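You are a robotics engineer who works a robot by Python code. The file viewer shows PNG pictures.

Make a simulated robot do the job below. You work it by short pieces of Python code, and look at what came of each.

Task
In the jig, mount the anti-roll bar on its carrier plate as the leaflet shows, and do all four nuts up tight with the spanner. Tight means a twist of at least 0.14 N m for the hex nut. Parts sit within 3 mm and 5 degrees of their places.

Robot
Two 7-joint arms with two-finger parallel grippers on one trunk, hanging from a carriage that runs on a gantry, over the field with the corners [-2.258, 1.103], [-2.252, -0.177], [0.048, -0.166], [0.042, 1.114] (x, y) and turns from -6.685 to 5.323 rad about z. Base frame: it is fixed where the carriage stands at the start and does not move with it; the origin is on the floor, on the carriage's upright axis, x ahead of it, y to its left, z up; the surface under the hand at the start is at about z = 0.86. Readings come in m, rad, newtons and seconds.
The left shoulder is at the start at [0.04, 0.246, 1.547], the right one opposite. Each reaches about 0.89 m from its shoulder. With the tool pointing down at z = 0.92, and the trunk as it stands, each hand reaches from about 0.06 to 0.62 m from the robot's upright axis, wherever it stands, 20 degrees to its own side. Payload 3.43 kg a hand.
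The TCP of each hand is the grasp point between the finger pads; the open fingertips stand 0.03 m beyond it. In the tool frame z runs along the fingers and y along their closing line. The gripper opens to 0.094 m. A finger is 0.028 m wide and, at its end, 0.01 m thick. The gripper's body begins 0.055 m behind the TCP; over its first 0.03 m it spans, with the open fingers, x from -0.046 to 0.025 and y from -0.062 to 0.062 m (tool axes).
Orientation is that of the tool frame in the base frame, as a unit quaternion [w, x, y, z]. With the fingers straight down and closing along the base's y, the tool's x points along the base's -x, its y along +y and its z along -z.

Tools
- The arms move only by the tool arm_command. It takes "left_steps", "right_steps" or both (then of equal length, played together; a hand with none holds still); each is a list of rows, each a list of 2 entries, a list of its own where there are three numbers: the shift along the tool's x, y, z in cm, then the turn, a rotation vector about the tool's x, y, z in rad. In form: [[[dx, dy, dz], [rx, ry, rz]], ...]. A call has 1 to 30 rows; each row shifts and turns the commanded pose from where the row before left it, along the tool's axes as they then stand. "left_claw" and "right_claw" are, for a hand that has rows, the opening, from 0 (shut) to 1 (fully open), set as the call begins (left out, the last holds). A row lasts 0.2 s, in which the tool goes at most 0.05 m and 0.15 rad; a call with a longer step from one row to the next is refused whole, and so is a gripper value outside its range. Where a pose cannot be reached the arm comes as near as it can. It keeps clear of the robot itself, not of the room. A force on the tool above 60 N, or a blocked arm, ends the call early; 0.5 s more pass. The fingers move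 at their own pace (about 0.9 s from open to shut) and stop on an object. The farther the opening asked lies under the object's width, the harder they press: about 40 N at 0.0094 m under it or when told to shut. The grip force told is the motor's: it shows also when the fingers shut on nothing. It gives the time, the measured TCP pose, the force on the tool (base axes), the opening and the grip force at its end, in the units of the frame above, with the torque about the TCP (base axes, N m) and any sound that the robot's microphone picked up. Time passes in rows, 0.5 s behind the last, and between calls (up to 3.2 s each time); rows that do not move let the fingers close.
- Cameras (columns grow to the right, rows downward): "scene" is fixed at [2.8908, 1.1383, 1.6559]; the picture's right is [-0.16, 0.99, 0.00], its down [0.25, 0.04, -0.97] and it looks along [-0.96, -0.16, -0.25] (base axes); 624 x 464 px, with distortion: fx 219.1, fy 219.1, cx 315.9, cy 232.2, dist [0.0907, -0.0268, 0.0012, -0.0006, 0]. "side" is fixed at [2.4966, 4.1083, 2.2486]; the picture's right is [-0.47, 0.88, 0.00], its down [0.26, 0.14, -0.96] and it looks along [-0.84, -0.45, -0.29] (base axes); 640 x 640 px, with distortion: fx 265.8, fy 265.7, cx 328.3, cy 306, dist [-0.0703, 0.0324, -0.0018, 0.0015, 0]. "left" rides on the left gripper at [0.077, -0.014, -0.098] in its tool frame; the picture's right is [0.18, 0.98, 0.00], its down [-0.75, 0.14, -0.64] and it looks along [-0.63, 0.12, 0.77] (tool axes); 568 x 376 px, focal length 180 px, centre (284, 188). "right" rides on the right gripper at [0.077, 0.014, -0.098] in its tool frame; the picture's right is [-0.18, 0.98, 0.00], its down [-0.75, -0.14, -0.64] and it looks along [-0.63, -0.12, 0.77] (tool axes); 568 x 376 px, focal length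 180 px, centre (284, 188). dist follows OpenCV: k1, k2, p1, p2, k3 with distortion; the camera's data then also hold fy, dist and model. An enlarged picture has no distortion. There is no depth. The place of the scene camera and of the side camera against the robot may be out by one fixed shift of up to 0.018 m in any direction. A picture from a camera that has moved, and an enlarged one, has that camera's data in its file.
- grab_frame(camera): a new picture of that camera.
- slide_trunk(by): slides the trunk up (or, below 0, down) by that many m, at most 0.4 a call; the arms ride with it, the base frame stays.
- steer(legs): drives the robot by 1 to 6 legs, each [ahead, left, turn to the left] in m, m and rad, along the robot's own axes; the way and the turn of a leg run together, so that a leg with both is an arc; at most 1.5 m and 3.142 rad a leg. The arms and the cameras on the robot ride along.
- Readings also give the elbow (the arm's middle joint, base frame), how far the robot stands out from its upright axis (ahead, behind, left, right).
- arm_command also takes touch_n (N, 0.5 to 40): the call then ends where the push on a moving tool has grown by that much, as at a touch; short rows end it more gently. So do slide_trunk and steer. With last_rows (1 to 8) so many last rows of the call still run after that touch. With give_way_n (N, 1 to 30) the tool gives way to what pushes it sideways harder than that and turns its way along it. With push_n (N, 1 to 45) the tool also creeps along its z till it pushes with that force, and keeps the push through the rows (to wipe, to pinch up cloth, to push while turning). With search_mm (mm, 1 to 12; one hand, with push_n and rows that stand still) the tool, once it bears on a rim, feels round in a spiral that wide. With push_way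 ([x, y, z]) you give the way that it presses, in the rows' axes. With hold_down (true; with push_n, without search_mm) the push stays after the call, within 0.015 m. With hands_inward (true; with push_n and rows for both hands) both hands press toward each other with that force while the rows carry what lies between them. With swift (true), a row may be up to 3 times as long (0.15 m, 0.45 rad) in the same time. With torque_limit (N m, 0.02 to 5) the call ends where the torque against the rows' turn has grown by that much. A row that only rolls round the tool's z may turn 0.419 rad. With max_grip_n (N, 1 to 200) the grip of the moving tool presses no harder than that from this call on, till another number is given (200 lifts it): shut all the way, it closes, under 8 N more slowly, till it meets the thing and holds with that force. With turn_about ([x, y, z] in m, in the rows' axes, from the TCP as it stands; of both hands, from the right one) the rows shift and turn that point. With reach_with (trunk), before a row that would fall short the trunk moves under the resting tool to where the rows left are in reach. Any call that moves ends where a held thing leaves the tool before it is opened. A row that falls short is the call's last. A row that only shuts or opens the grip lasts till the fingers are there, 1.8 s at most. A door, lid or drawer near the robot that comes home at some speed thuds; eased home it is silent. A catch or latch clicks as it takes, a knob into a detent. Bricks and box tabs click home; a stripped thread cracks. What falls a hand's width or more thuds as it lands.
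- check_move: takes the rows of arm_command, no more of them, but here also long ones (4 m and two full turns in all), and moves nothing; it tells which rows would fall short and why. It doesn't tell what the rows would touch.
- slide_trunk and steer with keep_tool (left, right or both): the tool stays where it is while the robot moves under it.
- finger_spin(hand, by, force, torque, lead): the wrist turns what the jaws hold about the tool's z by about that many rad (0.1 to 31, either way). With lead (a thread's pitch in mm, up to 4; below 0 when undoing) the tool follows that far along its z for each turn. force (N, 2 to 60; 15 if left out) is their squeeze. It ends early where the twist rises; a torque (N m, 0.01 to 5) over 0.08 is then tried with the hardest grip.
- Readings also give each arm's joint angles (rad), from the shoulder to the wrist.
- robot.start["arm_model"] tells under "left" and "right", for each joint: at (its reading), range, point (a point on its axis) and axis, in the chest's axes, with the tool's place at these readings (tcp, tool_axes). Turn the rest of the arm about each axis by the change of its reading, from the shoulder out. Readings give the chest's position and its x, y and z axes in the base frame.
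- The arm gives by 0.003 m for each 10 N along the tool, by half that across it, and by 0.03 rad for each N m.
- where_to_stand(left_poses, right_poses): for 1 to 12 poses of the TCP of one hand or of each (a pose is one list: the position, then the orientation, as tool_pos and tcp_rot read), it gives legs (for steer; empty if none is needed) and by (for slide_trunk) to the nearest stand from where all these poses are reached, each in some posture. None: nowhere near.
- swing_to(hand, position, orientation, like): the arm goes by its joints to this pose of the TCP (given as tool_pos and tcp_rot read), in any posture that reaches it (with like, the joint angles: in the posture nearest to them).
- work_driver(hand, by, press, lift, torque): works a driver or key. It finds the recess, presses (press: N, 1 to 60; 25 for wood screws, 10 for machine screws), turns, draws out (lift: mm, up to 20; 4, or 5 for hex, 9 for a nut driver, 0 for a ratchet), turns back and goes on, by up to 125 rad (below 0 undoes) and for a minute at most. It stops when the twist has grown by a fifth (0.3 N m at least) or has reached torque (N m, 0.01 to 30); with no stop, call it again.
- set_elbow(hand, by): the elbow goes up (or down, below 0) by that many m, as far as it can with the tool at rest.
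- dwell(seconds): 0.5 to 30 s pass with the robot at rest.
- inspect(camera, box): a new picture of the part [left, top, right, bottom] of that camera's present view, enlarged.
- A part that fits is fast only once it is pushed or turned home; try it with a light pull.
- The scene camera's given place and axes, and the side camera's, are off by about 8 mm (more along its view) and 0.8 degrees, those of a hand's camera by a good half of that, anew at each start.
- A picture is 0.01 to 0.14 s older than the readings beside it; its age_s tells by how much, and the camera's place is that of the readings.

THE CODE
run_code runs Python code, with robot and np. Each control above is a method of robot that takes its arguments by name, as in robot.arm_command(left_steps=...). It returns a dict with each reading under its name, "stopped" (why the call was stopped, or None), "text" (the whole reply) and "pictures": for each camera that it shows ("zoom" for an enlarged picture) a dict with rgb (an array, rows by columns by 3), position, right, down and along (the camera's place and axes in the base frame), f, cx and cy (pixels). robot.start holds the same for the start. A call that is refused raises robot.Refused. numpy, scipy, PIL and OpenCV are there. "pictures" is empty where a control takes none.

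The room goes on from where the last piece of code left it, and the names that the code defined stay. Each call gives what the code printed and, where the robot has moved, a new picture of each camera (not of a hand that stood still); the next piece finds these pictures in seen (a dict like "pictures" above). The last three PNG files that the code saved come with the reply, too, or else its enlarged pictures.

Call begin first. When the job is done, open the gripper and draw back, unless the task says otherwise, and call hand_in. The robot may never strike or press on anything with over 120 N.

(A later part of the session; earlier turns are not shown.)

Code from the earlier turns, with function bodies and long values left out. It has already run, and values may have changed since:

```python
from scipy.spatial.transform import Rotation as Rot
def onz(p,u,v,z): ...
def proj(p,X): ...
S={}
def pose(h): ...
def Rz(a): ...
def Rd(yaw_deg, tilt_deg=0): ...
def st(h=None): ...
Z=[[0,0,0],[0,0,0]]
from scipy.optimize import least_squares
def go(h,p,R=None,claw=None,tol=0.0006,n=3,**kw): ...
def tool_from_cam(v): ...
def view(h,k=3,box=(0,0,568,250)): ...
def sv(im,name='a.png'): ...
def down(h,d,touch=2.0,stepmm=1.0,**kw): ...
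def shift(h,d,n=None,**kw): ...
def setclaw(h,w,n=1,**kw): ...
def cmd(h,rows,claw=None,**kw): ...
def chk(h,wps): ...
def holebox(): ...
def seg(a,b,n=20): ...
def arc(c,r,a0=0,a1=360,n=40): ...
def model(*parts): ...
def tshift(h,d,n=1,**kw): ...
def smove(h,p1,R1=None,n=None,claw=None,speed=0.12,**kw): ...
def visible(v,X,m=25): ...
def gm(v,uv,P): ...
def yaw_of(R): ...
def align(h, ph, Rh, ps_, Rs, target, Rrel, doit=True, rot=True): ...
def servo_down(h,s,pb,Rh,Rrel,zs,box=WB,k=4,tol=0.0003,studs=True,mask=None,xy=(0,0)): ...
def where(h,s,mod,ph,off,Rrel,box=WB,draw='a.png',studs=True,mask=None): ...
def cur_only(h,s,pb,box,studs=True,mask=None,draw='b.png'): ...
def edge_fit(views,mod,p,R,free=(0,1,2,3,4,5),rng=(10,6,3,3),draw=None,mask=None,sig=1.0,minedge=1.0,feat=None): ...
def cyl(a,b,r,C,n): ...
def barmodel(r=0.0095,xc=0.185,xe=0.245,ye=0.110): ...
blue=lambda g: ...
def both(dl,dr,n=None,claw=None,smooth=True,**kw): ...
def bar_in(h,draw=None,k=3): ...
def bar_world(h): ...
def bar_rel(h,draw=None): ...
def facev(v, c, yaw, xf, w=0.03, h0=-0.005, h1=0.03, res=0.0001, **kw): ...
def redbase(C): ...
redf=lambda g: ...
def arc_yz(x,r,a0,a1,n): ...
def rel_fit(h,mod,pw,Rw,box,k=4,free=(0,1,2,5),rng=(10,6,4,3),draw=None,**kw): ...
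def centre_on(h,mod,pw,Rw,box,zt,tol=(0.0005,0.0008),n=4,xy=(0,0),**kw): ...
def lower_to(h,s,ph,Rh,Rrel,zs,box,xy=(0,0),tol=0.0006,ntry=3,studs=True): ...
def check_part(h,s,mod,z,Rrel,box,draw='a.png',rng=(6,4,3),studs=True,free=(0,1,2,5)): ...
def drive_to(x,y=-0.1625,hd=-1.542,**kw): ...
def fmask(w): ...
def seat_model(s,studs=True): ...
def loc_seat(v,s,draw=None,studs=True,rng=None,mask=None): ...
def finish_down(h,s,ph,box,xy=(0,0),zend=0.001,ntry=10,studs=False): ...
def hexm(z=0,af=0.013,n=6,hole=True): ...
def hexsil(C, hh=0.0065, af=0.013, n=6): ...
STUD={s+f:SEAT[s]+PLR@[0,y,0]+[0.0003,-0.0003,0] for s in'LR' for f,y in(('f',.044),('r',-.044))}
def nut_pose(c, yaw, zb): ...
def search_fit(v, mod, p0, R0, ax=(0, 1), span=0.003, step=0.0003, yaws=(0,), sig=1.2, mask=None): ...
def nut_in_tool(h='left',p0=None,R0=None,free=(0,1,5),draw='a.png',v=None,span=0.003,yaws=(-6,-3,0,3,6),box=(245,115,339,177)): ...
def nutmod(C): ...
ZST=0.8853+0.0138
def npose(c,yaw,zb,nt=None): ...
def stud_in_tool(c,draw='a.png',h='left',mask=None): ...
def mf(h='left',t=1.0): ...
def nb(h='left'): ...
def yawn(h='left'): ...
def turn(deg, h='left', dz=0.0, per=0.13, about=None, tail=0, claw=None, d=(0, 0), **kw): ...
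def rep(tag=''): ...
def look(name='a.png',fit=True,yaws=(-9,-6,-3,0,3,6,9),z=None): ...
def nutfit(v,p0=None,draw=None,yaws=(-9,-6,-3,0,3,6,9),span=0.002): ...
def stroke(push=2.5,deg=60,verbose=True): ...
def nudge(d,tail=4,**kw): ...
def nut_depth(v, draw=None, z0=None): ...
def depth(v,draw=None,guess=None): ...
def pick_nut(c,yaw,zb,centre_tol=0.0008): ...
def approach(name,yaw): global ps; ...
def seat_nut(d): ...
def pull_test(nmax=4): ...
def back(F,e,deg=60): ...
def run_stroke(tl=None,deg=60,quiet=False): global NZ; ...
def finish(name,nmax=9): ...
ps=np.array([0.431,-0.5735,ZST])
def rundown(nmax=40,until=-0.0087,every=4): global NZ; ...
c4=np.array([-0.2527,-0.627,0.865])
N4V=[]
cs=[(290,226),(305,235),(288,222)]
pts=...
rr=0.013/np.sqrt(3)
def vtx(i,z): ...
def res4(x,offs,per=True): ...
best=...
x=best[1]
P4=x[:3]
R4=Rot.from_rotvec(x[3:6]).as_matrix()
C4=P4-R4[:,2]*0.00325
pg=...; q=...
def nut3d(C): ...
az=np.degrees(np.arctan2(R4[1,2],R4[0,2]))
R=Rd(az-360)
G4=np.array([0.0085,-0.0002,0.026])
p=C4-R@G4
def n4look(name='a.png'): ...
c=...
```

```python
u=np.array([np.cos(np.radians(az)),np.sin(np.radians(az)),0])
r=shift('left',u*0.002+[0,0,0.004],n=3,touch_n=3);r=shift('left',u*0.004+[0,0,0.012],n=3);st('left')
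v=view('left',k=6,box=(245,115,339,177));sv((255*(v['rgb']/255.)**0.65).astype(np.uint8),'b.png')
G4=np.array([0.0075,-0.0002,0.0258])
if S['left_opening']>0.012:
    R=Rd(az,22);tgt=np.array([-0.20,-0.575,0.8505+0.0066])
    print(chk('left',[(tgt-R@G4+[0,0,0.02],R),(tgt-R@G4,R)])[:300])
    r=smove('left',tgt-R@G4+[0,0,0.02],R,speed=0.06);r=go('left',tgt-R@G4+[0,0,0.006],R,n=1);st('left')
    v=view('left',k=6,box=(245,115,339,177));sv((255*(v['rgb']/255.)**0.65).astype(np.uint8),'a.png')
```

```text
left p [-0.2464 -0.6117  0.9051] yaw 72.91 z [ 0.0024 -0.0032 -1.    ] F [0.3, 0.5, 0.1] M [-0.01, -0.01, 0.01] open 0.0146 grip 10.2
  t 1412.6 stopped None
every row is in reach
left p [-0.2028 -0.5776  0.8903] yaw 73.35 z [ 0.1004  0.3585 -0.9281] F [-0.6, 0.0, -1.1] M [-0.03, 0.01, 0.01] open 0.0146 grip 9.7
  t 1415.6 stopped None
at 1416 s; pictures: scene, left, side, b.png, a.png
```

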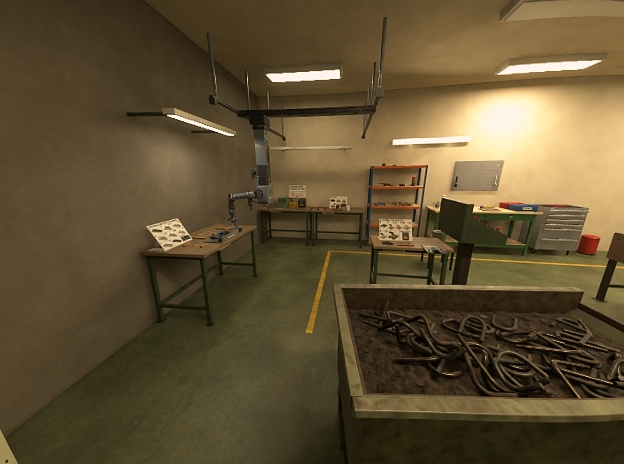

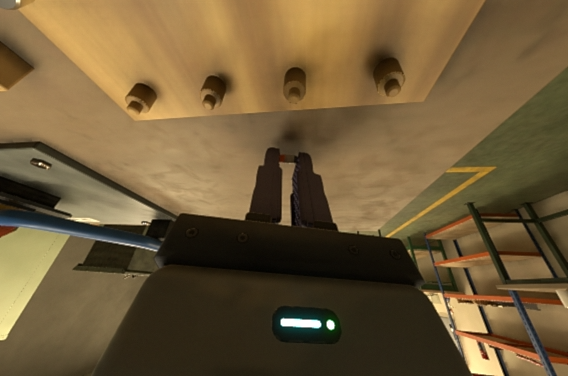

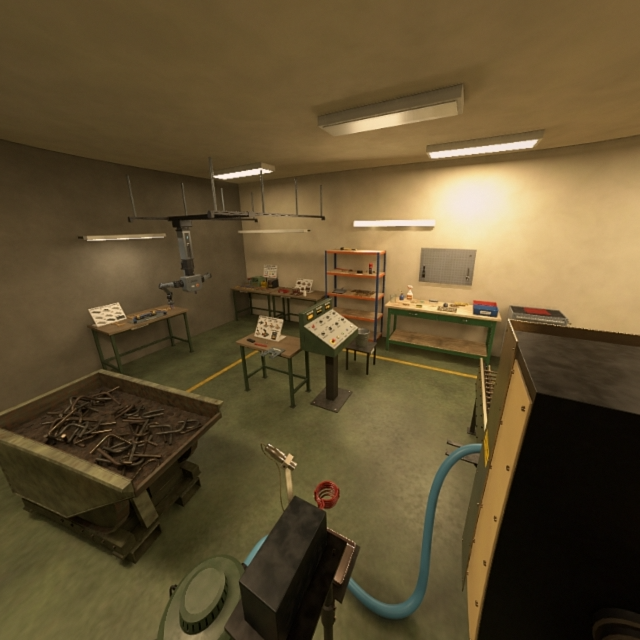

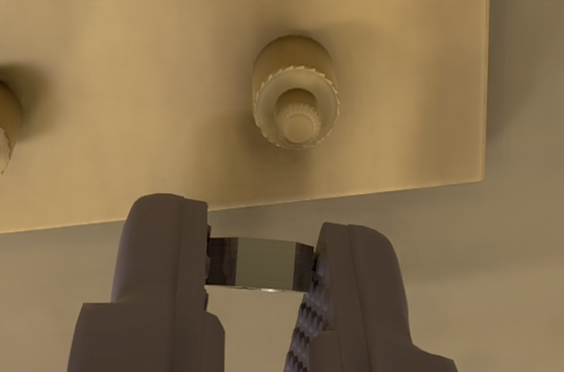

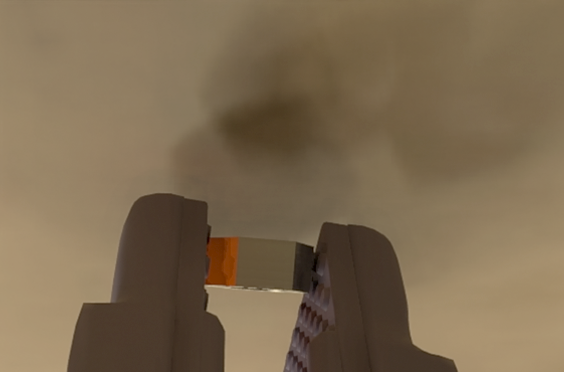

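```python
r=down('left',0.010,touch=1.5,stepmm=0.5);st('left')
if r['stopped']:
    r=setclaw('left',0.022,n=4);st('left')
    v=view('left',k=6,box=(245,115,339,177));sv((255*(v['rgb']/255.)**0.65).astype(np.uint8),'b.png')
    r=setclaw('left',0.030,n=2)
    r=shift('left',[0,0,0.025],n=3)
    v=view('left',k=6,box=(240,90,334,152));sv((255*(v['rgb']/255.)**0.65).astype(np.uint8),'a.png')
```

```text
>> stopped in row 18 (left hand): the force on the tool changed by as much as was asked; the commanded pose now lies on the row's line, as far along as the tool got
left p [-0.201  -0.5773  0.8838] yaw 73.35 z [ 0.1004  0.3585 -0.9281] F [-0.4, 0.3, 0.2] M [0.03, 0.02, 0.03] open 0.0146 grip 9.7
  t 1419.7 stopped stopped in row 18 (left hand): the force on the tool changed by as much as was asked; the commanded pose now lies on the row's line, as far along as the tool got
left p [-0.201  -0.5773  0.8839] yaw 73.35 z [ 0.1004  0.3585 -0.9281] F [-0.9, -0.7, 0.2] M [-0.01, 0.0, 0.0] open 0.0223 grip 0.1
  t 1420.8 stopped None
at 1423 s; pictures: scene, left, side, b.png, a.png
```

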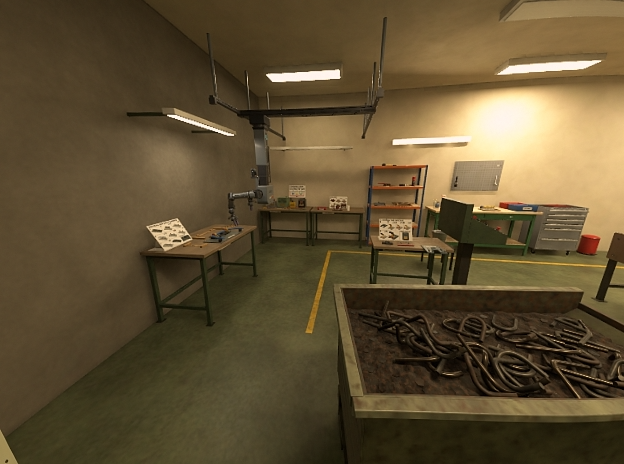

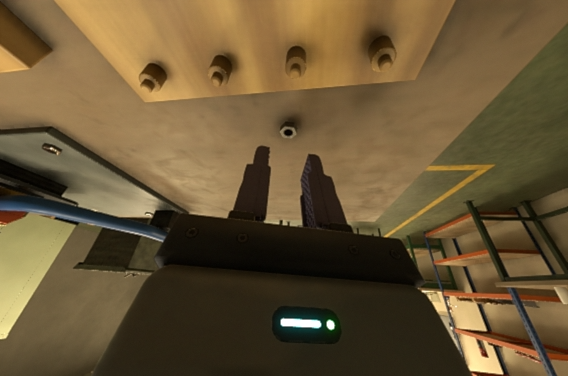

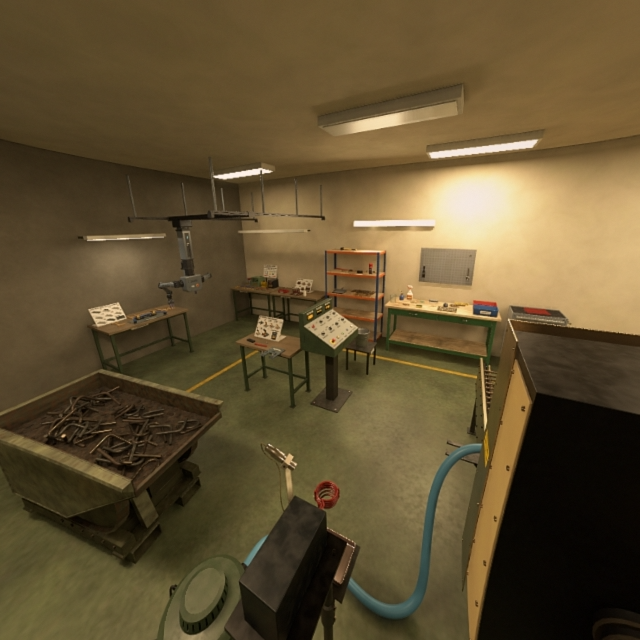

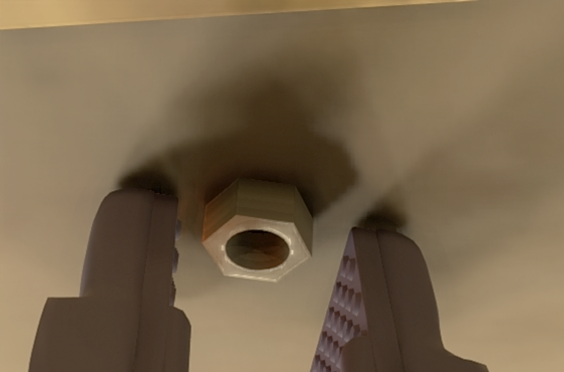

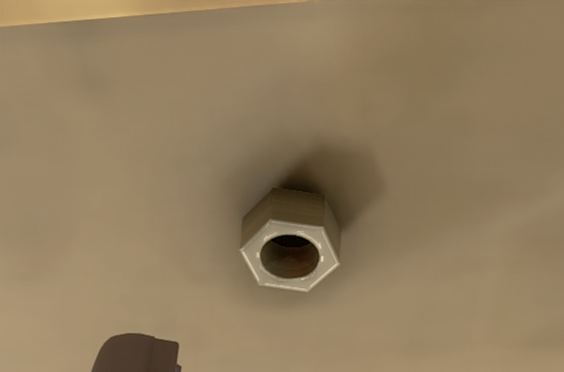

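```python
g=onz(v,290,256,0.857);print(g)
sc,pp,RR=search_fit(v,nut3d,g,Rz(np.radians(az-90)),span=0.002,yaws=(-6,-3,0,3,6))
pp,RR,q=edge_fit(v,nut3d,pp,RR,free=(0,1,5),rng=(3,3,2),draw='b.png');print(pp,yaw_of(RR),q)
yw=yaw_of(RR)-180;R=Rd(yw);p=np.array([pp[0],pp[1],0.8505])-R@np.array([0.0090,-0.0002,0.0305])
r=smove('left',p+[0,0,0.03],R,claw=0.024/0.094);r=go('left',p+[0,0,0.004],R,n=2);st('left')
v=view('left',k=6,box=(245,115,339,177));tp,tR=tool_from_cam(v);z=(tR.T@(pp-tp))[2];print(tR.T@(pp-tp))
pn,Rn,v=nut_in_tool(p0=[0.009,0,z],v=v,draw='a.png')
```

```text
[-0.2001 -0.5777  0.857 ]
[-0.1999 -0.5776  0.857 ] -15.199688337953631 (75, 0.45)
left p [-0.2085 -0.5748  0.8846] yaw 164.60 z [ 0.004  -0.0005 -1.    ] F [0.2, -0.4, 0.3] M [-0.02, -0.02, 0.01] open 0.0241 grip 0.0
  t 1429.2 stopped None
[0.0094 0.0004 0.0275]
nut in tool mm [ 8.7776  0.4959 27.4782] rot [ 0.      0.     -1.0446] (75, 0.76) score 3.09
at 1429 s; pictures: scene, left, side, b.png, a.png
```

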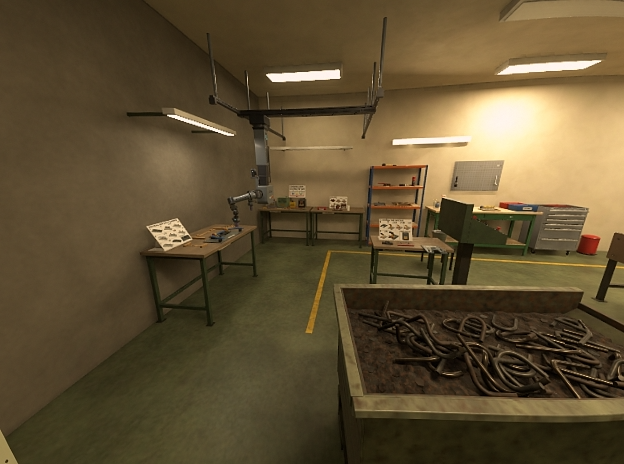

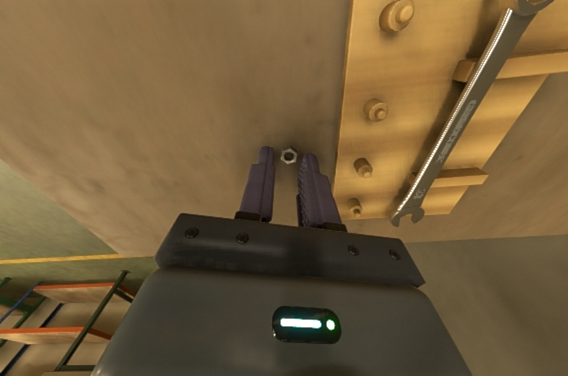

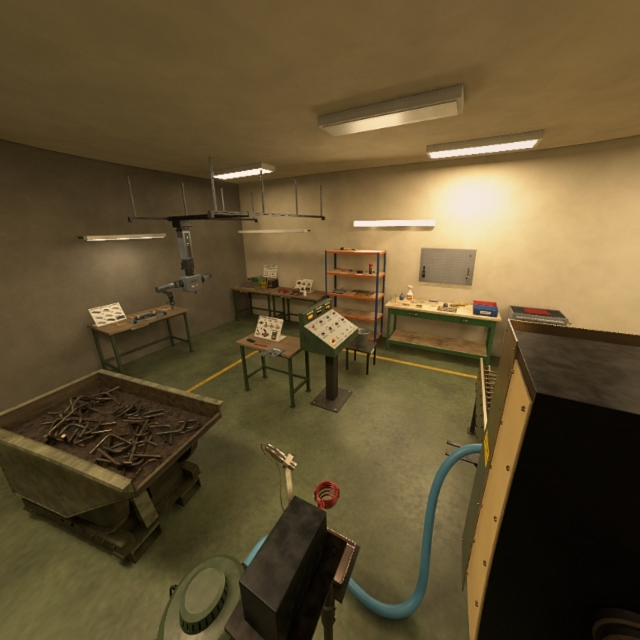

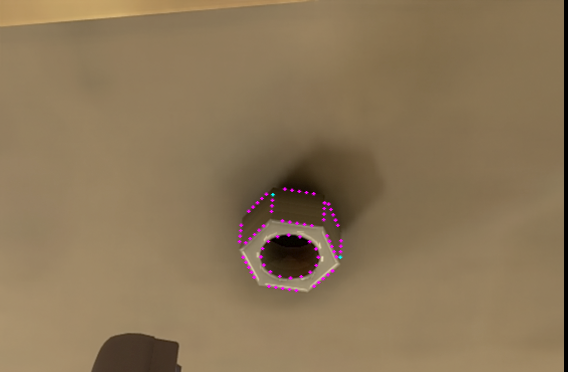

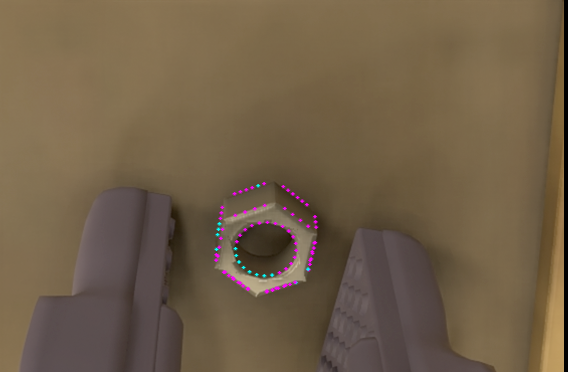

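```python
r=tshift('left',[0,0.0005,0.001])
r=down('left',0.006,touch=2,stepmm=0.5);st('left')
r=nudge([0,0,0.0006]);print(S['left_mean force'])
r=setclaw('left',0.0,n=4,max_grip_n=15);st('left');print(S['left_mean force'])
if 0.012<S['left_opening']<0.0135:
    r=shift('left',[0,0,0.02],n=4);r=shift('left',[0,0,0.05],n=4);st('left')
    pn,Rn,v=nut_in_tool(p0=[0.009,-0.0002,0.0238],span=0.0015,yaws=(0,))
    NT=pn+[0,0,0.0065]
    c=STUD['Rr'];p,R=npose(c,-40,ZST+0.022);p0,R0=pose('left')
    print(chk('left',[(p0+[0,0,0.08],R0),([0.0,-0.57,1.03],Rd(-130)),(p+[0,0,0.07],R),(p,R),npose(c,-35,ZST),npose(c,-90,ZST),npose(c,-125,ZST-0.01)])[:600])
```

```text
>> stopped in row 10 (left hand): the force on the tool changed by as much as was asked; the commanded pose now lies on the row's line, as far along as the tool got
left p [-0.2093 -0.576   0.8794] yaw 164.48 z [ 0.0057 -0.0028 -1.    ] F [0.4, 0.0, 0.5] M [0.0, 0.01, -0.02] open 0.0241 grip 0.0
  t 1432.2 stopped stopped in row 10 (left hand): the force on the tool changed by as much as was asked; the commanded pose now lies on the row's line, as far along as the tool got
[-0.04, 0.3, -0.22]
left p [-0.208  -0.5748  0.8806] yaw 164.60 z [ 0.0059 -0.0008 -1.    ] F [0.1, -0.2, 0.3] M [-0.01, 0.01, 0.03] open 0.0126 grip 12.7
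  t 1435.2 stopped None
[-0.05, 0.11, 0.12]
left p [-0.2069 -0.575   0.9509] yaw 164.49 z [ 0.0059 -0.0008 -1.    ] F [0.3, -0.6, 0.0] M [-0.01, 0.02, -0.01] open 0.0126 grip 12.7
  t 1437.7 stopped None
nut in tool mm [ 8.2259 -0.6493 23.8   ] rot [0.     0.     0.9545] (62, 0.62) score 2.81
every row is in reach
at 1438 s; pictures: scene, left, side, a.png
```

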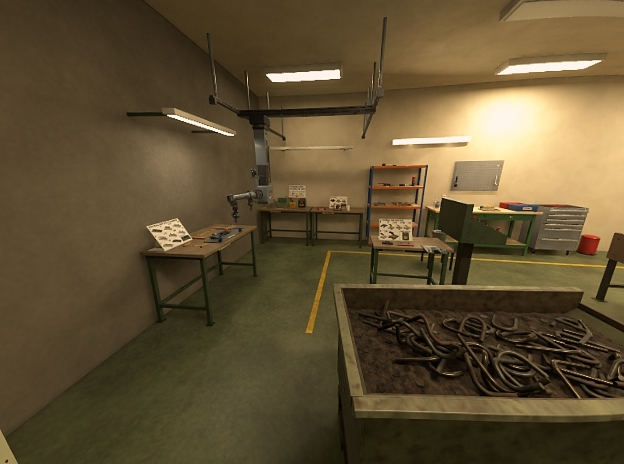

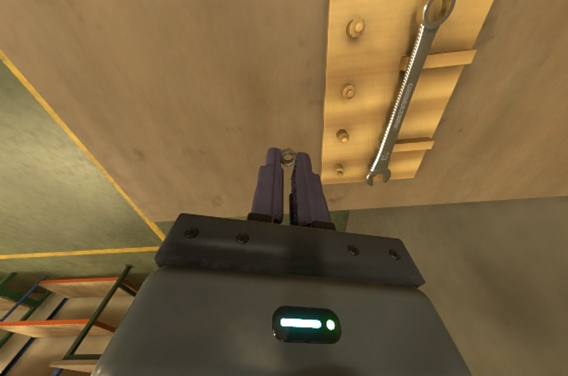

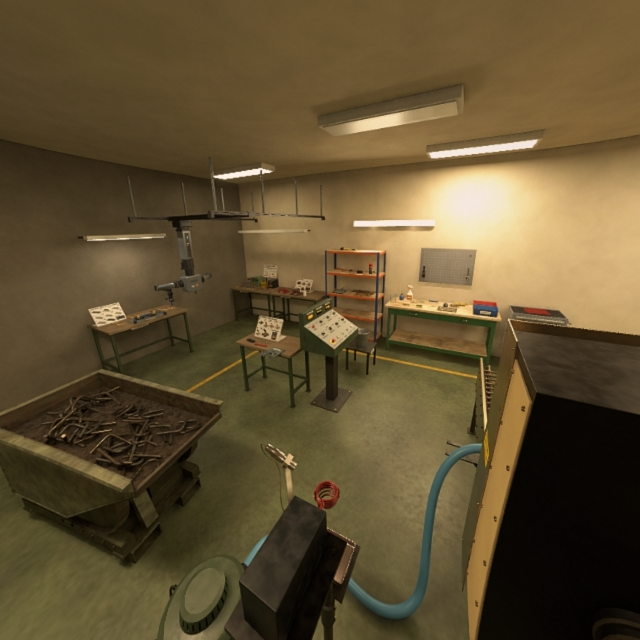

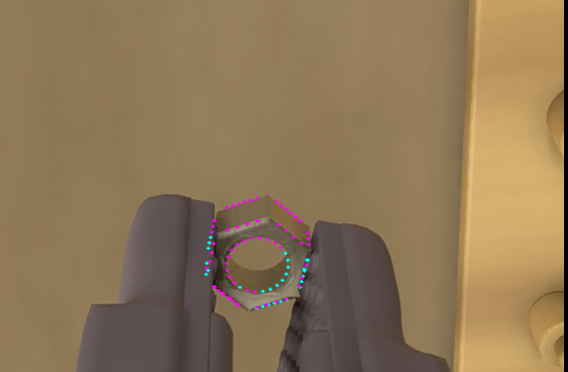

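```python
NT=np.array([0.0083,-0.0004,0.0303])
r=smove('left',p0+[0,0,0.08],R0);r=smove('left',[0.0,-0.57,1.03],Rd(-130),speed=0.15)
d=approach('Rr',-45);print(S['left_joint angles'],S.get("left joints allow a turn about the tool's z of"),ps,STUD['Rr'])
```

```text
left p [ 0.1756 -0.5797  0.9505] yaw -45.28 z [-0.0022  0.0052 -1.    ] F [0.6, -0.9, -0.5] M [0.0, -0.01, 0.0] open 0.0126 grip 12.9
  t 1448.4 stopped None
stud [ 0.1707 -0.5745  0.8991] (21, 0.47) in tool mm [ 7.1195 -0.0452 51.6531] nut minus stud mm [-1.0464  0.4362 21.3586]
stud [ 0.1695 -0.5748  0.8991] (14, 0.34) in tool mm [ 9.3137 -1.2614 46.7799] nut minus stud mm [ 1.3353 -0.1198 16.4791]
[1.403, 1.237, -1.84, 1.403, -1.141, 0.016, 2.505] [5.585, -0.524] [ 0.1701 -0.5746  0.8991] [ 0.1708 -0.5741  0.8853]
at 1450 s; pictures: scene, left, side, b.png, a.png
```

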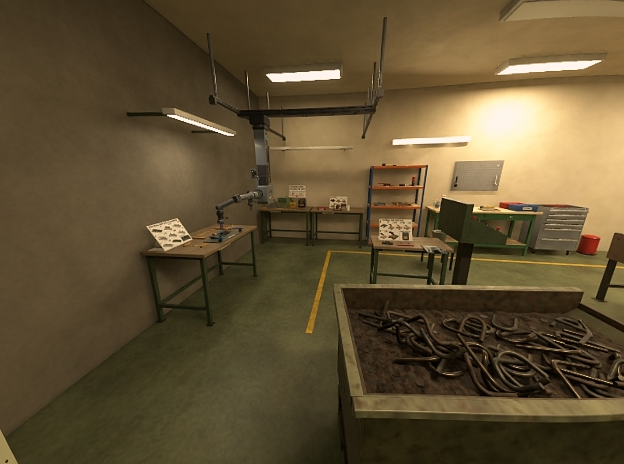

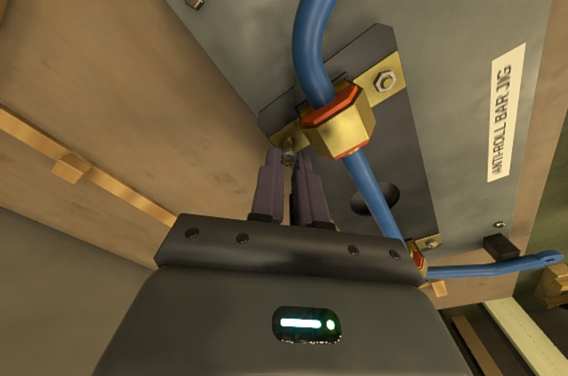

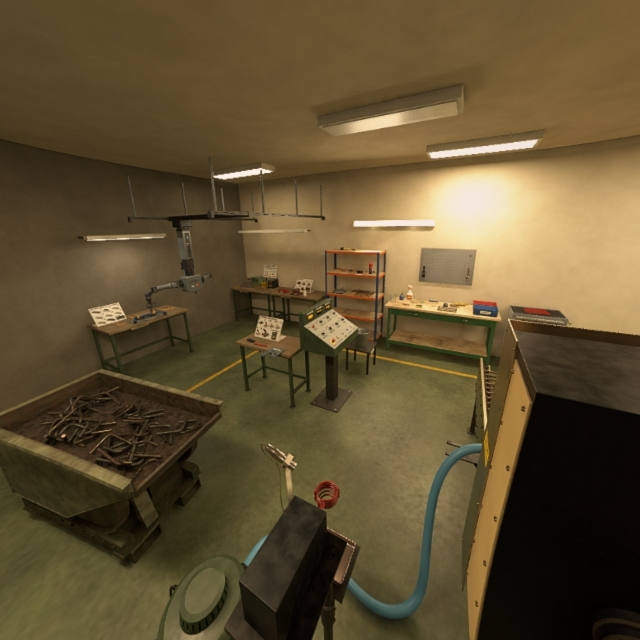

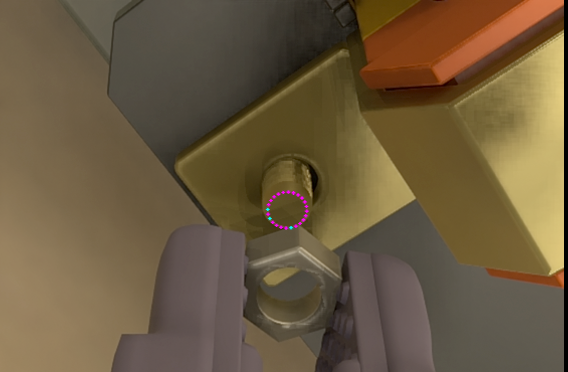

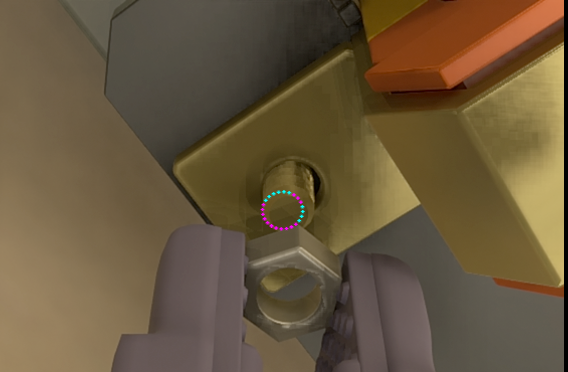

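```python
ps=np.array([0.1708,-0.5744,ZST]);d=np.array([0.0,-0.0005,0.0165])
r=shift('left',[-d[0],-d[1],-(d[2]-0.003)],n=4);rep('above')
e=nb()-ps
if np.linalg.norm(e[:2])>0.0012: nudge([-0.7*e[0],-0.7*e[1],0],tail=1);rep()
r=down('left',0.008,touch=2,stepmm=0.5);rep('touch');mf();rep()
v=look('a.png')
```

```text
above nut-stud mm [-0.8 -1.4  1.3] yaw -44.8 F [0.1, -0.1, 0.2] mean [-0.05, 0.11, 0.12] M [0.01, -0.02, 0.0] open 0.0126 grip 13.2
 nut-stud mm [0.1 0.3 4.1] yaw -44.7 F [0.3, -0.6, 1.1] mean [-0.05, 0.11, 0.12] M [-0.04, -0.01, -0.01] open 0.0126 grip 12.3
   >> stopped in row 9 (left hand): the force on the tool changed by as much as was asked; the commanded pose now lies on the row's line, as far along as the tool got
touch nut-stud mm [0.6 0.6 0.6] yaw -44.8 F [0.1, 0.4, 0.5] mean [-0.05, 0.11, 0.12] M [-0.02, 0.01, -0.02] open 0.0126 grip 11.9
 nut-stud mm [0.5 0.5 0.6] yaw -44.8 F [0.0, 0.0, -0.2] mean [-0.04, -0.03, 0.11] M [-0.01, -0.03, 0.03] open 0.0126 grip 13.2
  hand: nut point - stud mm [0.84 0.27 0.2 ]
at 1455 s; pictures: scene, left, side, a.png
```

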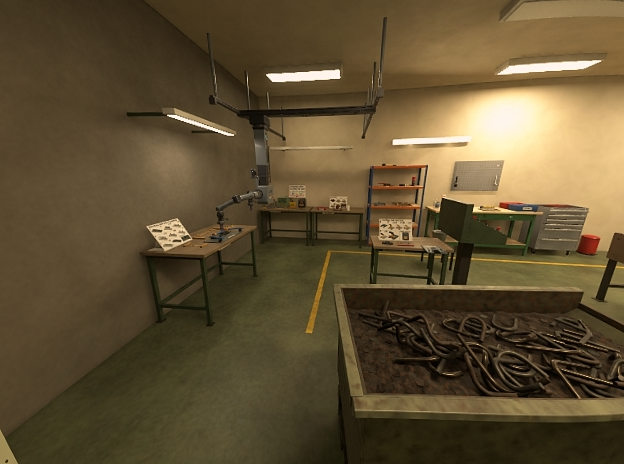

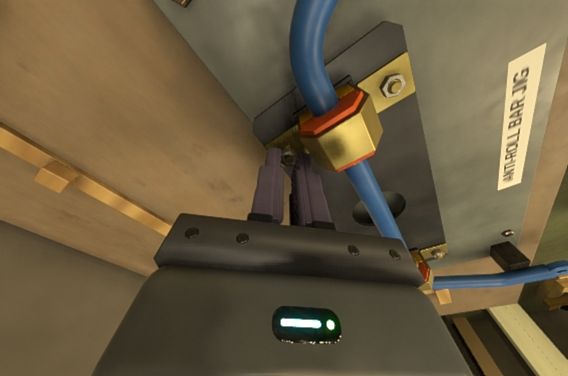

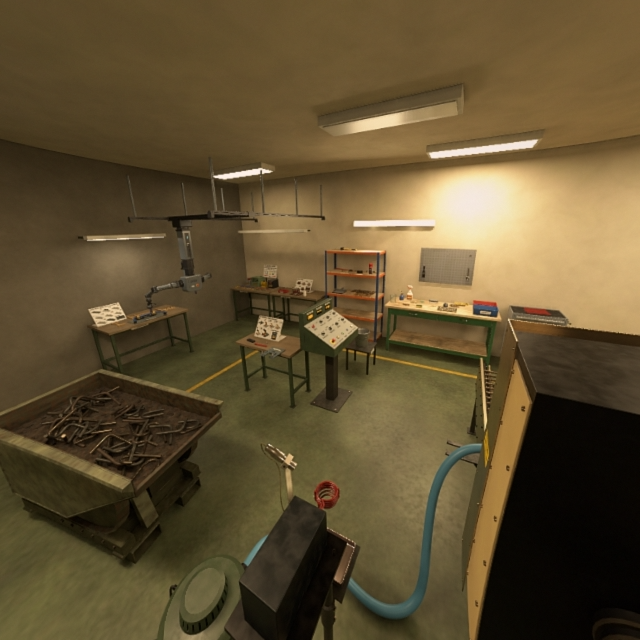

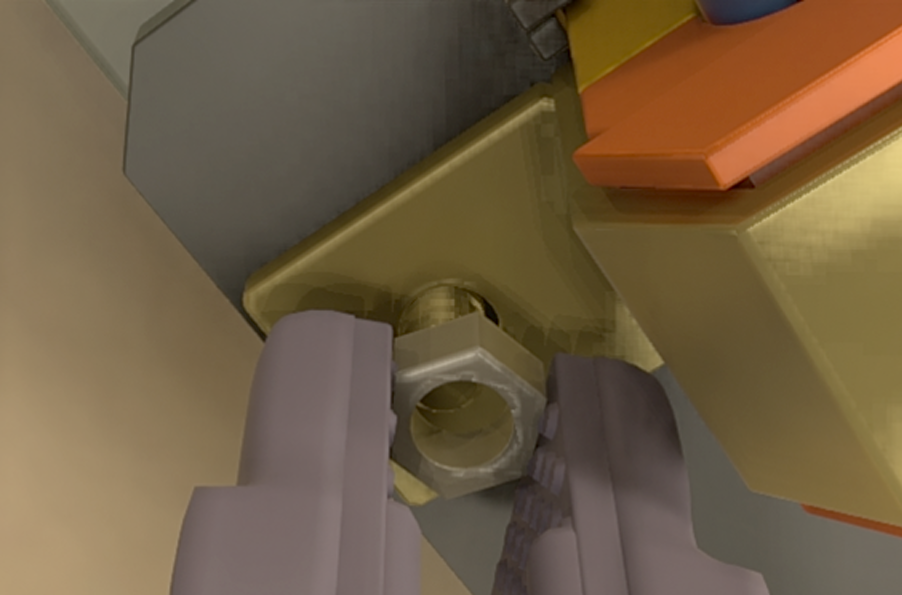

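```python
r=cmd('left',[[[0,-0.13,0],[0,0,0]],Z,Z,Z]);rep()
for i in range(10):
    F=np.array(S['left_mean force'])
    if F[2]>1.5: break
    r=nudge([0.00012*F[0],0.00012*F[1],-0.0006]);rep()
v=look('a.png')
```

```text
nut-stud mm [ 0.3 -0.5 -0.2] yaw -44.8 F [-0.3, -0.2, 0.7] mean [0.06, -0.06, -0.52] M [-0.01, -0.01, -0.02] open 0.0126 grip 12.4
 nut-stud mm [ 0.4 -0.4 -0.2] yaw -44.8 F [0.5, -1.1, 1.0] mean [0.04, 0.07, -0.31] M [-0.02, 0.01, -0.02] open 0.0126 grip 12.1
 nut-stud mm [ 1.4  0.2 -1.7] yaw -44.8 F [0.6, -0.1, -0.3] mean [-0.17, 0.1, 0.13] M [0.02, -0.01, -0.01] open 0.0126 grip 12.5
 nut-stud mm [ 1.4  0.2 -1.7] yaw -44.8 F [-0.5, -0.1, 0.4] mean [0.13, 0.19, -0.17] M [0.02, -0.02, 0.01] open 0.0126 grip 12.9
 nut-stud mm [ 0.3 -0.1 -2.9] yaw -44.8 F [0.2, 0.4, -0.3] mean [0.03, -0.03, -0.14] M [-0.02, 0.01, -0.02] open 0.0126 grip 12.7
 nut-stud mm [ 0.8 -0.5 -3. ] yaw -44.8 F [-1.5, 0.1, 0.2] mean [-1.75, -0.08, 0.09] M [-0.04, 0.07, 0.01] open 0.0126 grip 12.5
 nut-stud mm [ 0.7 -0.5 -3. ] yaw -44.7 F [-0.2, 2.6, 0.1] mean [-1.52, 1.32, 0.87] M [0.05, 0.05, -0.02] open 0.0126 grip 12.3
 nut-stud mm [ 0.7 -0.5 -3. ] yaw -44.8 F [-0.8, 1.7, 3.0] mean [-0.53, 1.62, 2.82] M [0.09, 0.03, -0.02] open 0.0126 grip 12.1
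  hand: nut point - stud mm [ 0.66 -0.29 -3.18]
at 1463 s; pictures: scene, left, side, a.png
```

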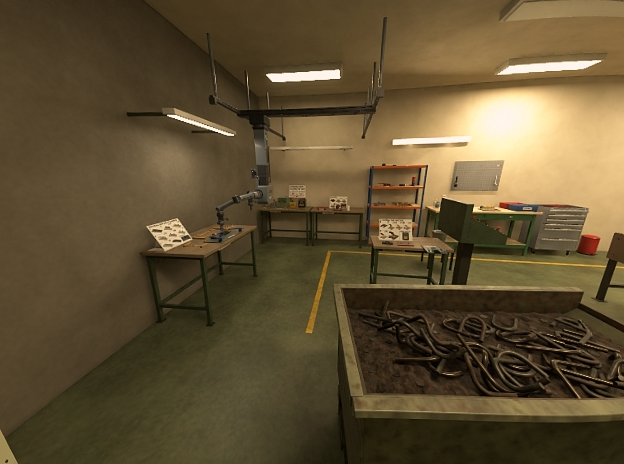

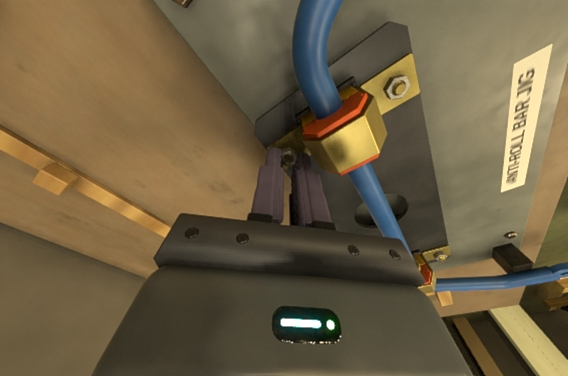

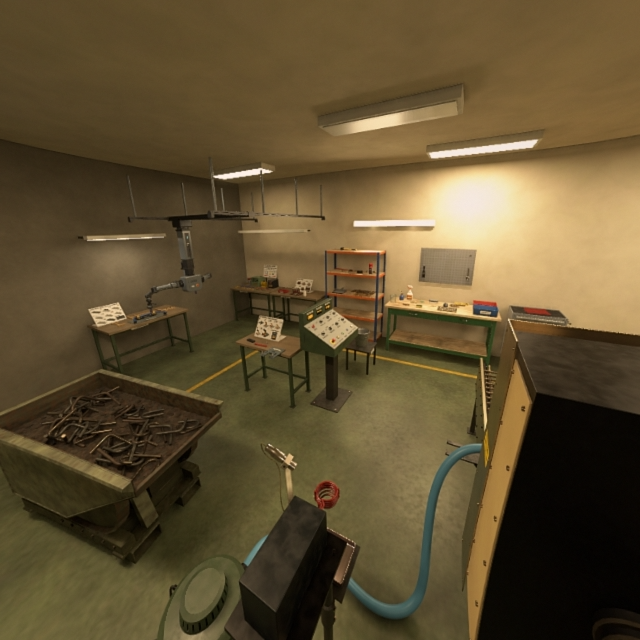

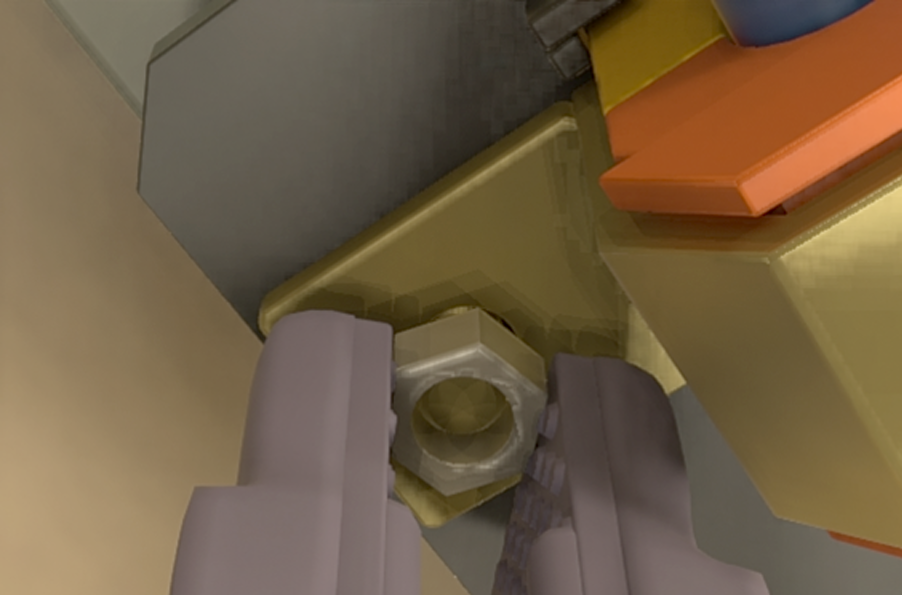

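```python
r=turn(((yawn()+120+180)%360)-180,push_n=2.5,tail=2);rep('turn')
ok=pull_test(3);print(ok)
v=look('a.png');d,pn,yw=depth(v,'b.png',0.0027)
```

```text
turn nut-stud mm [-0.7 -0.6 -4.2] yaw -120.3 F [-2.9, 3.4, 2.0] mean [-1.9, 2.4, 2.03] M [0.08, 0.02, 0.05] open 0.0126 grip 12.1
 pull nut-stud mm [-0.7 -0.5 -4.2] yaw -120.0 F [1.3, -1.3, -3.2] mean [0.41, -0.48, -2.73] M [0.0, -0.01, -0.01] open 0.0126 grip 13.0
 ease nut-stud mm [-0.7 -0.5 -4.2] yaw -120.0 F [-2.5, 0.3, -0.1] mean [-1.81, -0.23, 0.47] M [0.03, -0.01, -0.01] open 0.0126 grip 12.6
True
  hand: nut point - stud mm [-0.62 -0.34 -4.01]
  nut in tool [ 8.65 -0.38 23.8 ] yaw -0.3 stud top under nut top 2.07 mm (21, 0.56)
at 1468 s; pictures: scene, left, side, a.png, b.png
```

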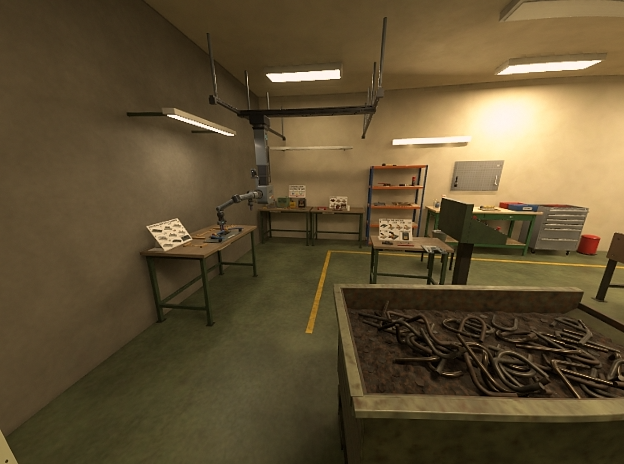

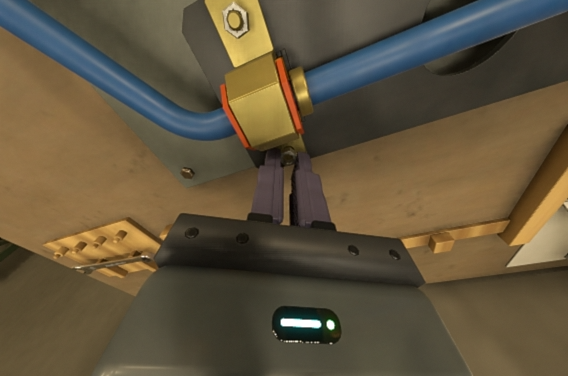

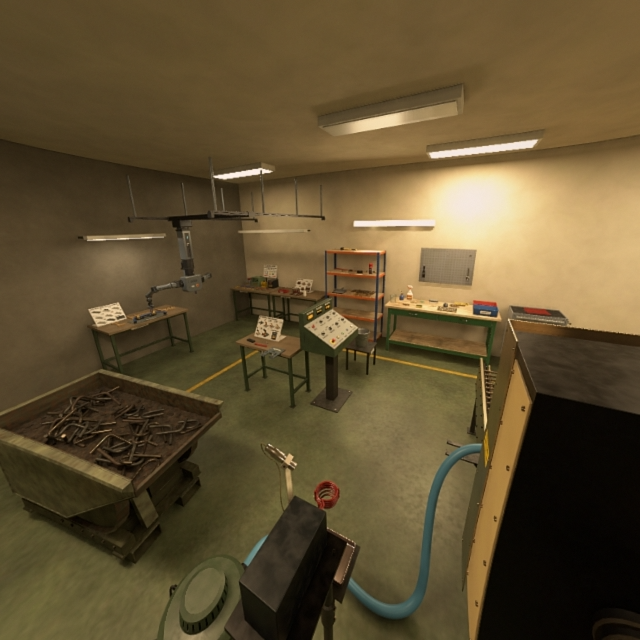

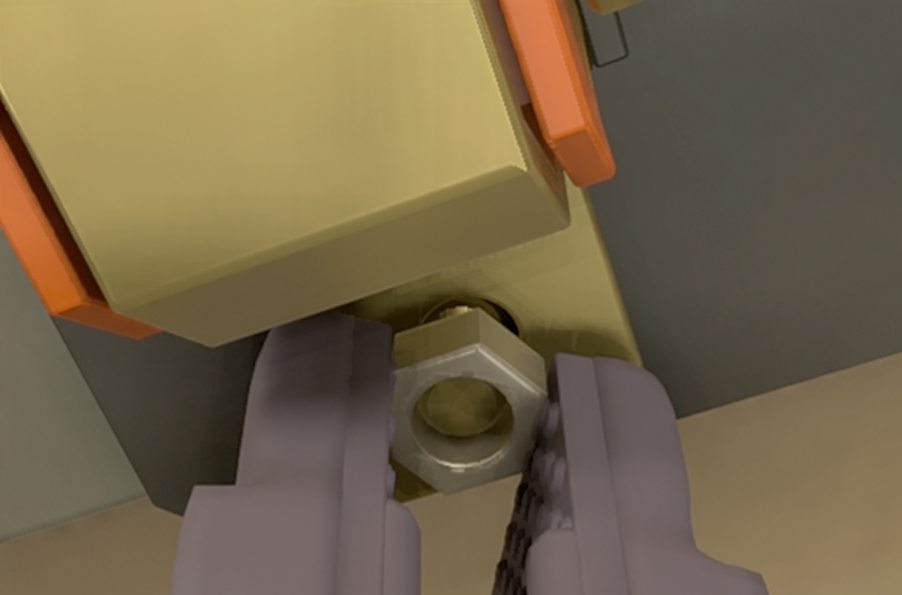

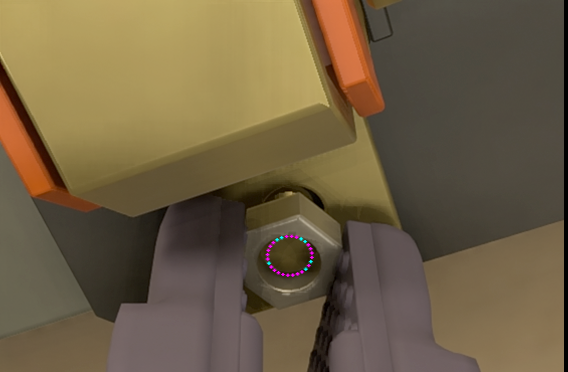

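```python
NZ=-0.0041;E0=np.array([-0.0003,-0.0001])
cmd('left',[Z],claw=0.020/0.094)
tshift('left',[-0.0005,0,0.0012]);NT=np.array([0.0090,-0.0002,0.029])
back(np.zeros(3),nb()-ps)
ok=rundown();print(ok,NZ)
if ok: finish('Rr')
```

```text
turned 60.3 NZ -4.3 hand [ 0.2  1.3 -4. ] F [ 0.7   0.51 -0.35] Mz -0.01 open 0.0127 0.0127 8.3
turned 60.4 NZ -4.5 hand [-1.1 -0.8 -2.9] F [ 3.49 -0.75 -0.1 ] Mz 0.00 open 0.0126 0.0126 8.5
turned 60.3 NZ -4.7 hand [ 0.1 -1.1 -3.6] F [ 1.31 -1.61 -0.12] Mz -0.05 open 0.0128 0.0128 8.5
turned 60.3 NZ -4.9 hand [-0.6  0.3 -5.6] F [-1.01  3.2  -0.44] Mz 0.00 open 0.0126 0.0126 9.0
  hand: nut point - stud mm [-0.9  -1.52 -5.18]
  nut in tool [ 9.56  0.85 22.5 ] yaw 2.4 stud top under nut top 1.93 mm (21, 0.63)
turned 60.3 NZ -5.0 hand [ 1.1 -0.  -3.9] F [1.5  1.32 0.49] Mz 0.04 open 0.0128 0.0128 8.1
turned 59.9 NZ -5.2 hand [ 0.2 -0.4 -4.9] F [-1.69  1.97  3.17] Mz 0.05 open 0.0128 0.0128 7.9
turned 59.9 NZ -5.4 hand [-0.4  0.2 -6.5] F [1.67 1.3  0.45] Mz -0.01 open 0.0127 0.0127 8.1
turned 60.0 NZ -5.6 hand [ 0.7 -0.5 -6.6] F [ 1.94  0.89 -0.01] Mz 0.00 open 0.0127 0.0127 7.8
  hand: nut point - stud mm [-0.16 -0.52 -4.29]
  nut in tool [10.44 -0.13 22.5 ] yaw 0.7 stud top under nut top 1.14 mm (27, 0.5)
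turned 60.4 NZ -5.7 hand [-1.2 -0.5 -4.5] F [1.42 1.65 1.1 ] Mz 0.02 open 0.0125 0.0125 7.6
turned 60.2 NZ -5.9 hand [ 0.2  0.4 -5.6] F [0.71 2.03 3.03] Mz -0.01 open 0.0126 0.0125 11.9
turned 60.4 NZ -6.1 hand [-0.4 -0.5 -5.6] F [-0.74  1.22  0.81] Mz 0.04 open 0.0128 0.0128 8.9
turned 60.5 NZ -6.3 hand [-0.2 -0.8 -4.7] F [-0.8   2.97  3.13] Mz 0.03 open 0.0127 0.0127 7.8
  hand: nut point - stud mm [-1.06  0.08 -7.05]
  nut in tool [ 9.2   0.47 22.5 ] yaw 1.0 stud top under nut top 0.30 mm (24, 0.27)
turned 59.9 NZ -6.5 hand [-0.8  0.  -7.3] F [-0.14 -0.6   0.23] Mz 0.02 open 0.0128 0.0128 8.2
turned 60.3 NZ -6.7 hand [-0.5 -0.3 -6.8] F [0.74 0.45 1.77] Mz 0.04 open 0.0126 0.0126 8.0
turned 60.0 NZ -6.9 hand [-0.5 -0.1 -7.7] F [ 1.88 -0.46 -0.89] Mz 0.01 open 0.0127 0.0127 7.9
turned 59.8 NZ -7.1 hand [-1.2 -0.5 -8.7] F [ 0.04  1.34 -0.22] Mz -0.01 open 0.0128 0.0128 7.6
  hand: nut point - stud mm [-0.65  0.74 -7.99]
  nut in tool [ 8.35  0.63 22.5 ] yaw -0.0 stud top under nut top -0.68 mm (21, 0.62)
turned 60.3 NZ -7.3 hand [-0.6  0.3 -7.4] F [ 1.74 -1.29 -0.09] Mz -0.01 open 0.0127 0.0127 8.7
turned 59.9 NZ -7.6 hand [-1.4 -0.2 -7. ] F [-0.04 -0.17 -0.27] Mz -0.01 open 0.0129 0.0129 8.4
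turned 60.3 NZ -7.8 hand [ 0.  -0.4 -7.8] F [-0.33  2.69  1.11] Mz -0.01 open 0.0128 0.0128 7.6
turned 59.8 NZ -8.0 hand [ 0.   0.6 -7.8] F [ 1.45 -0.39  0.11] Mz 0.05 open 0.0124 0.0124 7.8
  hand: nut point - stud mm [-0.49 -0.48 -6.43]
  nut in tool [ 9.13  0.11 22.5 ] yaw 0.5 stud top under nut top -1.69 mm (21, 0.54)
turned 60.5 NZ -8.3 hand [ 0.4  0.  -7.2] F [0.52 0.14 0.01] Mz -0.01 open 0.0125 0.0124 12.1
turned 60.1 NZ -8.5 hand [ 0.  -0.  -7.8] F [ 0.9  -1.46  0.16] Mz -0.01 open 0.0125 0.0125 8.2
turned 60.3 NZ -8.7 hand [-0.8 -0.4 -7.4] F [-0.76 -1.46  0.36] Mz -0.02 open 0.0128 0.0127 12.2
  hand: nut point - stud mm [ 0.85 -0.29 -7.17]
  nut in tool [10.28 -1.3  22.5 ] yaw 0.4 stud top under nut top -2.10 mm (27, 0.5)
True -0.008650972312095143
turned 60.1 NZ -8.9 hand [-0.3 -0.9 -6.8] F [ 1.58 -1.76 -0.18] Mz 0.00 open 0.0129 0.0129 8.8
  hand: nut point - stud mm [-0.49  0.15 -7.18]
  nut in tool [ 9.77 -0.52 22.5 ] yaw 0.4 stud top under nut top -2.30 mm (25, 0.68)
turned 60.3 NZ -9.1 hand [-0.5 -0.4 -8.1] F [ 0.1  -0.49 -0.1 ] Mz -0.02 open 0.0127 0.0127 8.3
  hand: nut point - stud mm [-0.08 -0.79 -7.43]
  nut in tool [10.58  0.17 22.5 ] yaw 0.8 stud top under nut top -1.85 mm (15, 0.45)
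turned 60.0 NZ -9.3 hand [-0.6  0.1 -5.4] F [ 1.96  0.44 -0.18] Mz -0.03 open 0.0126 0.0126 7.8
  hand: nut point - stud mm [ 0.55 -0.88 -7.98]
  nut in tool [ 9.79 -0.83 22.5 ] yaw 0.8 stud top under nut top -2.35 mm (27, 0.79)
turned 60.0 NZ -9.5 hand [ 0.2  0.2 -9. ] F [-0.92  0.63  0.11] Mz 0.03 open 0.0125 0.0125 7.9
  hand: nut point - stud mm [-0.9  -0.26 -6.25]
  nut in tool [10.97 -0.31 22.5 ] yaw -0.3 stud top under nut top -2.21 mm (16, 0.39)
turned 59.9 NZ -9.7 hand [-0.9  0.6 -7.4] F [-0.64  1.32  0.66] Mz 0.02 open 0.0126 0.0126 12.8
  hand: nut point - stud mm [ 0.08 -0.7  -7.01]
  nut in tool [11.54 -0.5  22.5 ] yaw 0.1 stud top under nut top -2.42 mm (17, 0.47)
   >> stopped in row 7 (left hand): the torque grew by the amount asked; the commanded pose is now the measured one
turned 39.3 NZ -9.8 hand [-1.4 -1.3 -7.3] F [ 0.32  0.06 -0.03] Mz -0.03 open 0.0128 0.0128 12.4
 nut-stud mm [-1.4 -1.3 -7.3] yaw -99.3 F [1.3, -1.0, 0.1] mean [0.32, 0.06, -0.03] M [-0.03, -0.06, -0.03] open 0.0128 grip 12.4
  hand: nut point - stud mm [-0.45 -1.   -7.33]
  nut in tool [11.74 -0.81 22.5 ] yaw 0.1 stud top under nut top -2.62 mm (14, 0.38)
{'c': array([ 0.1708, -0.5744,  0.8991]), 'yaw': np.float64(-99.38932014375948), 'NZ': np.float64(-0.00983003874614701)}
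at 1662 s; pictures: scene, left, side, a.png, b.png
```

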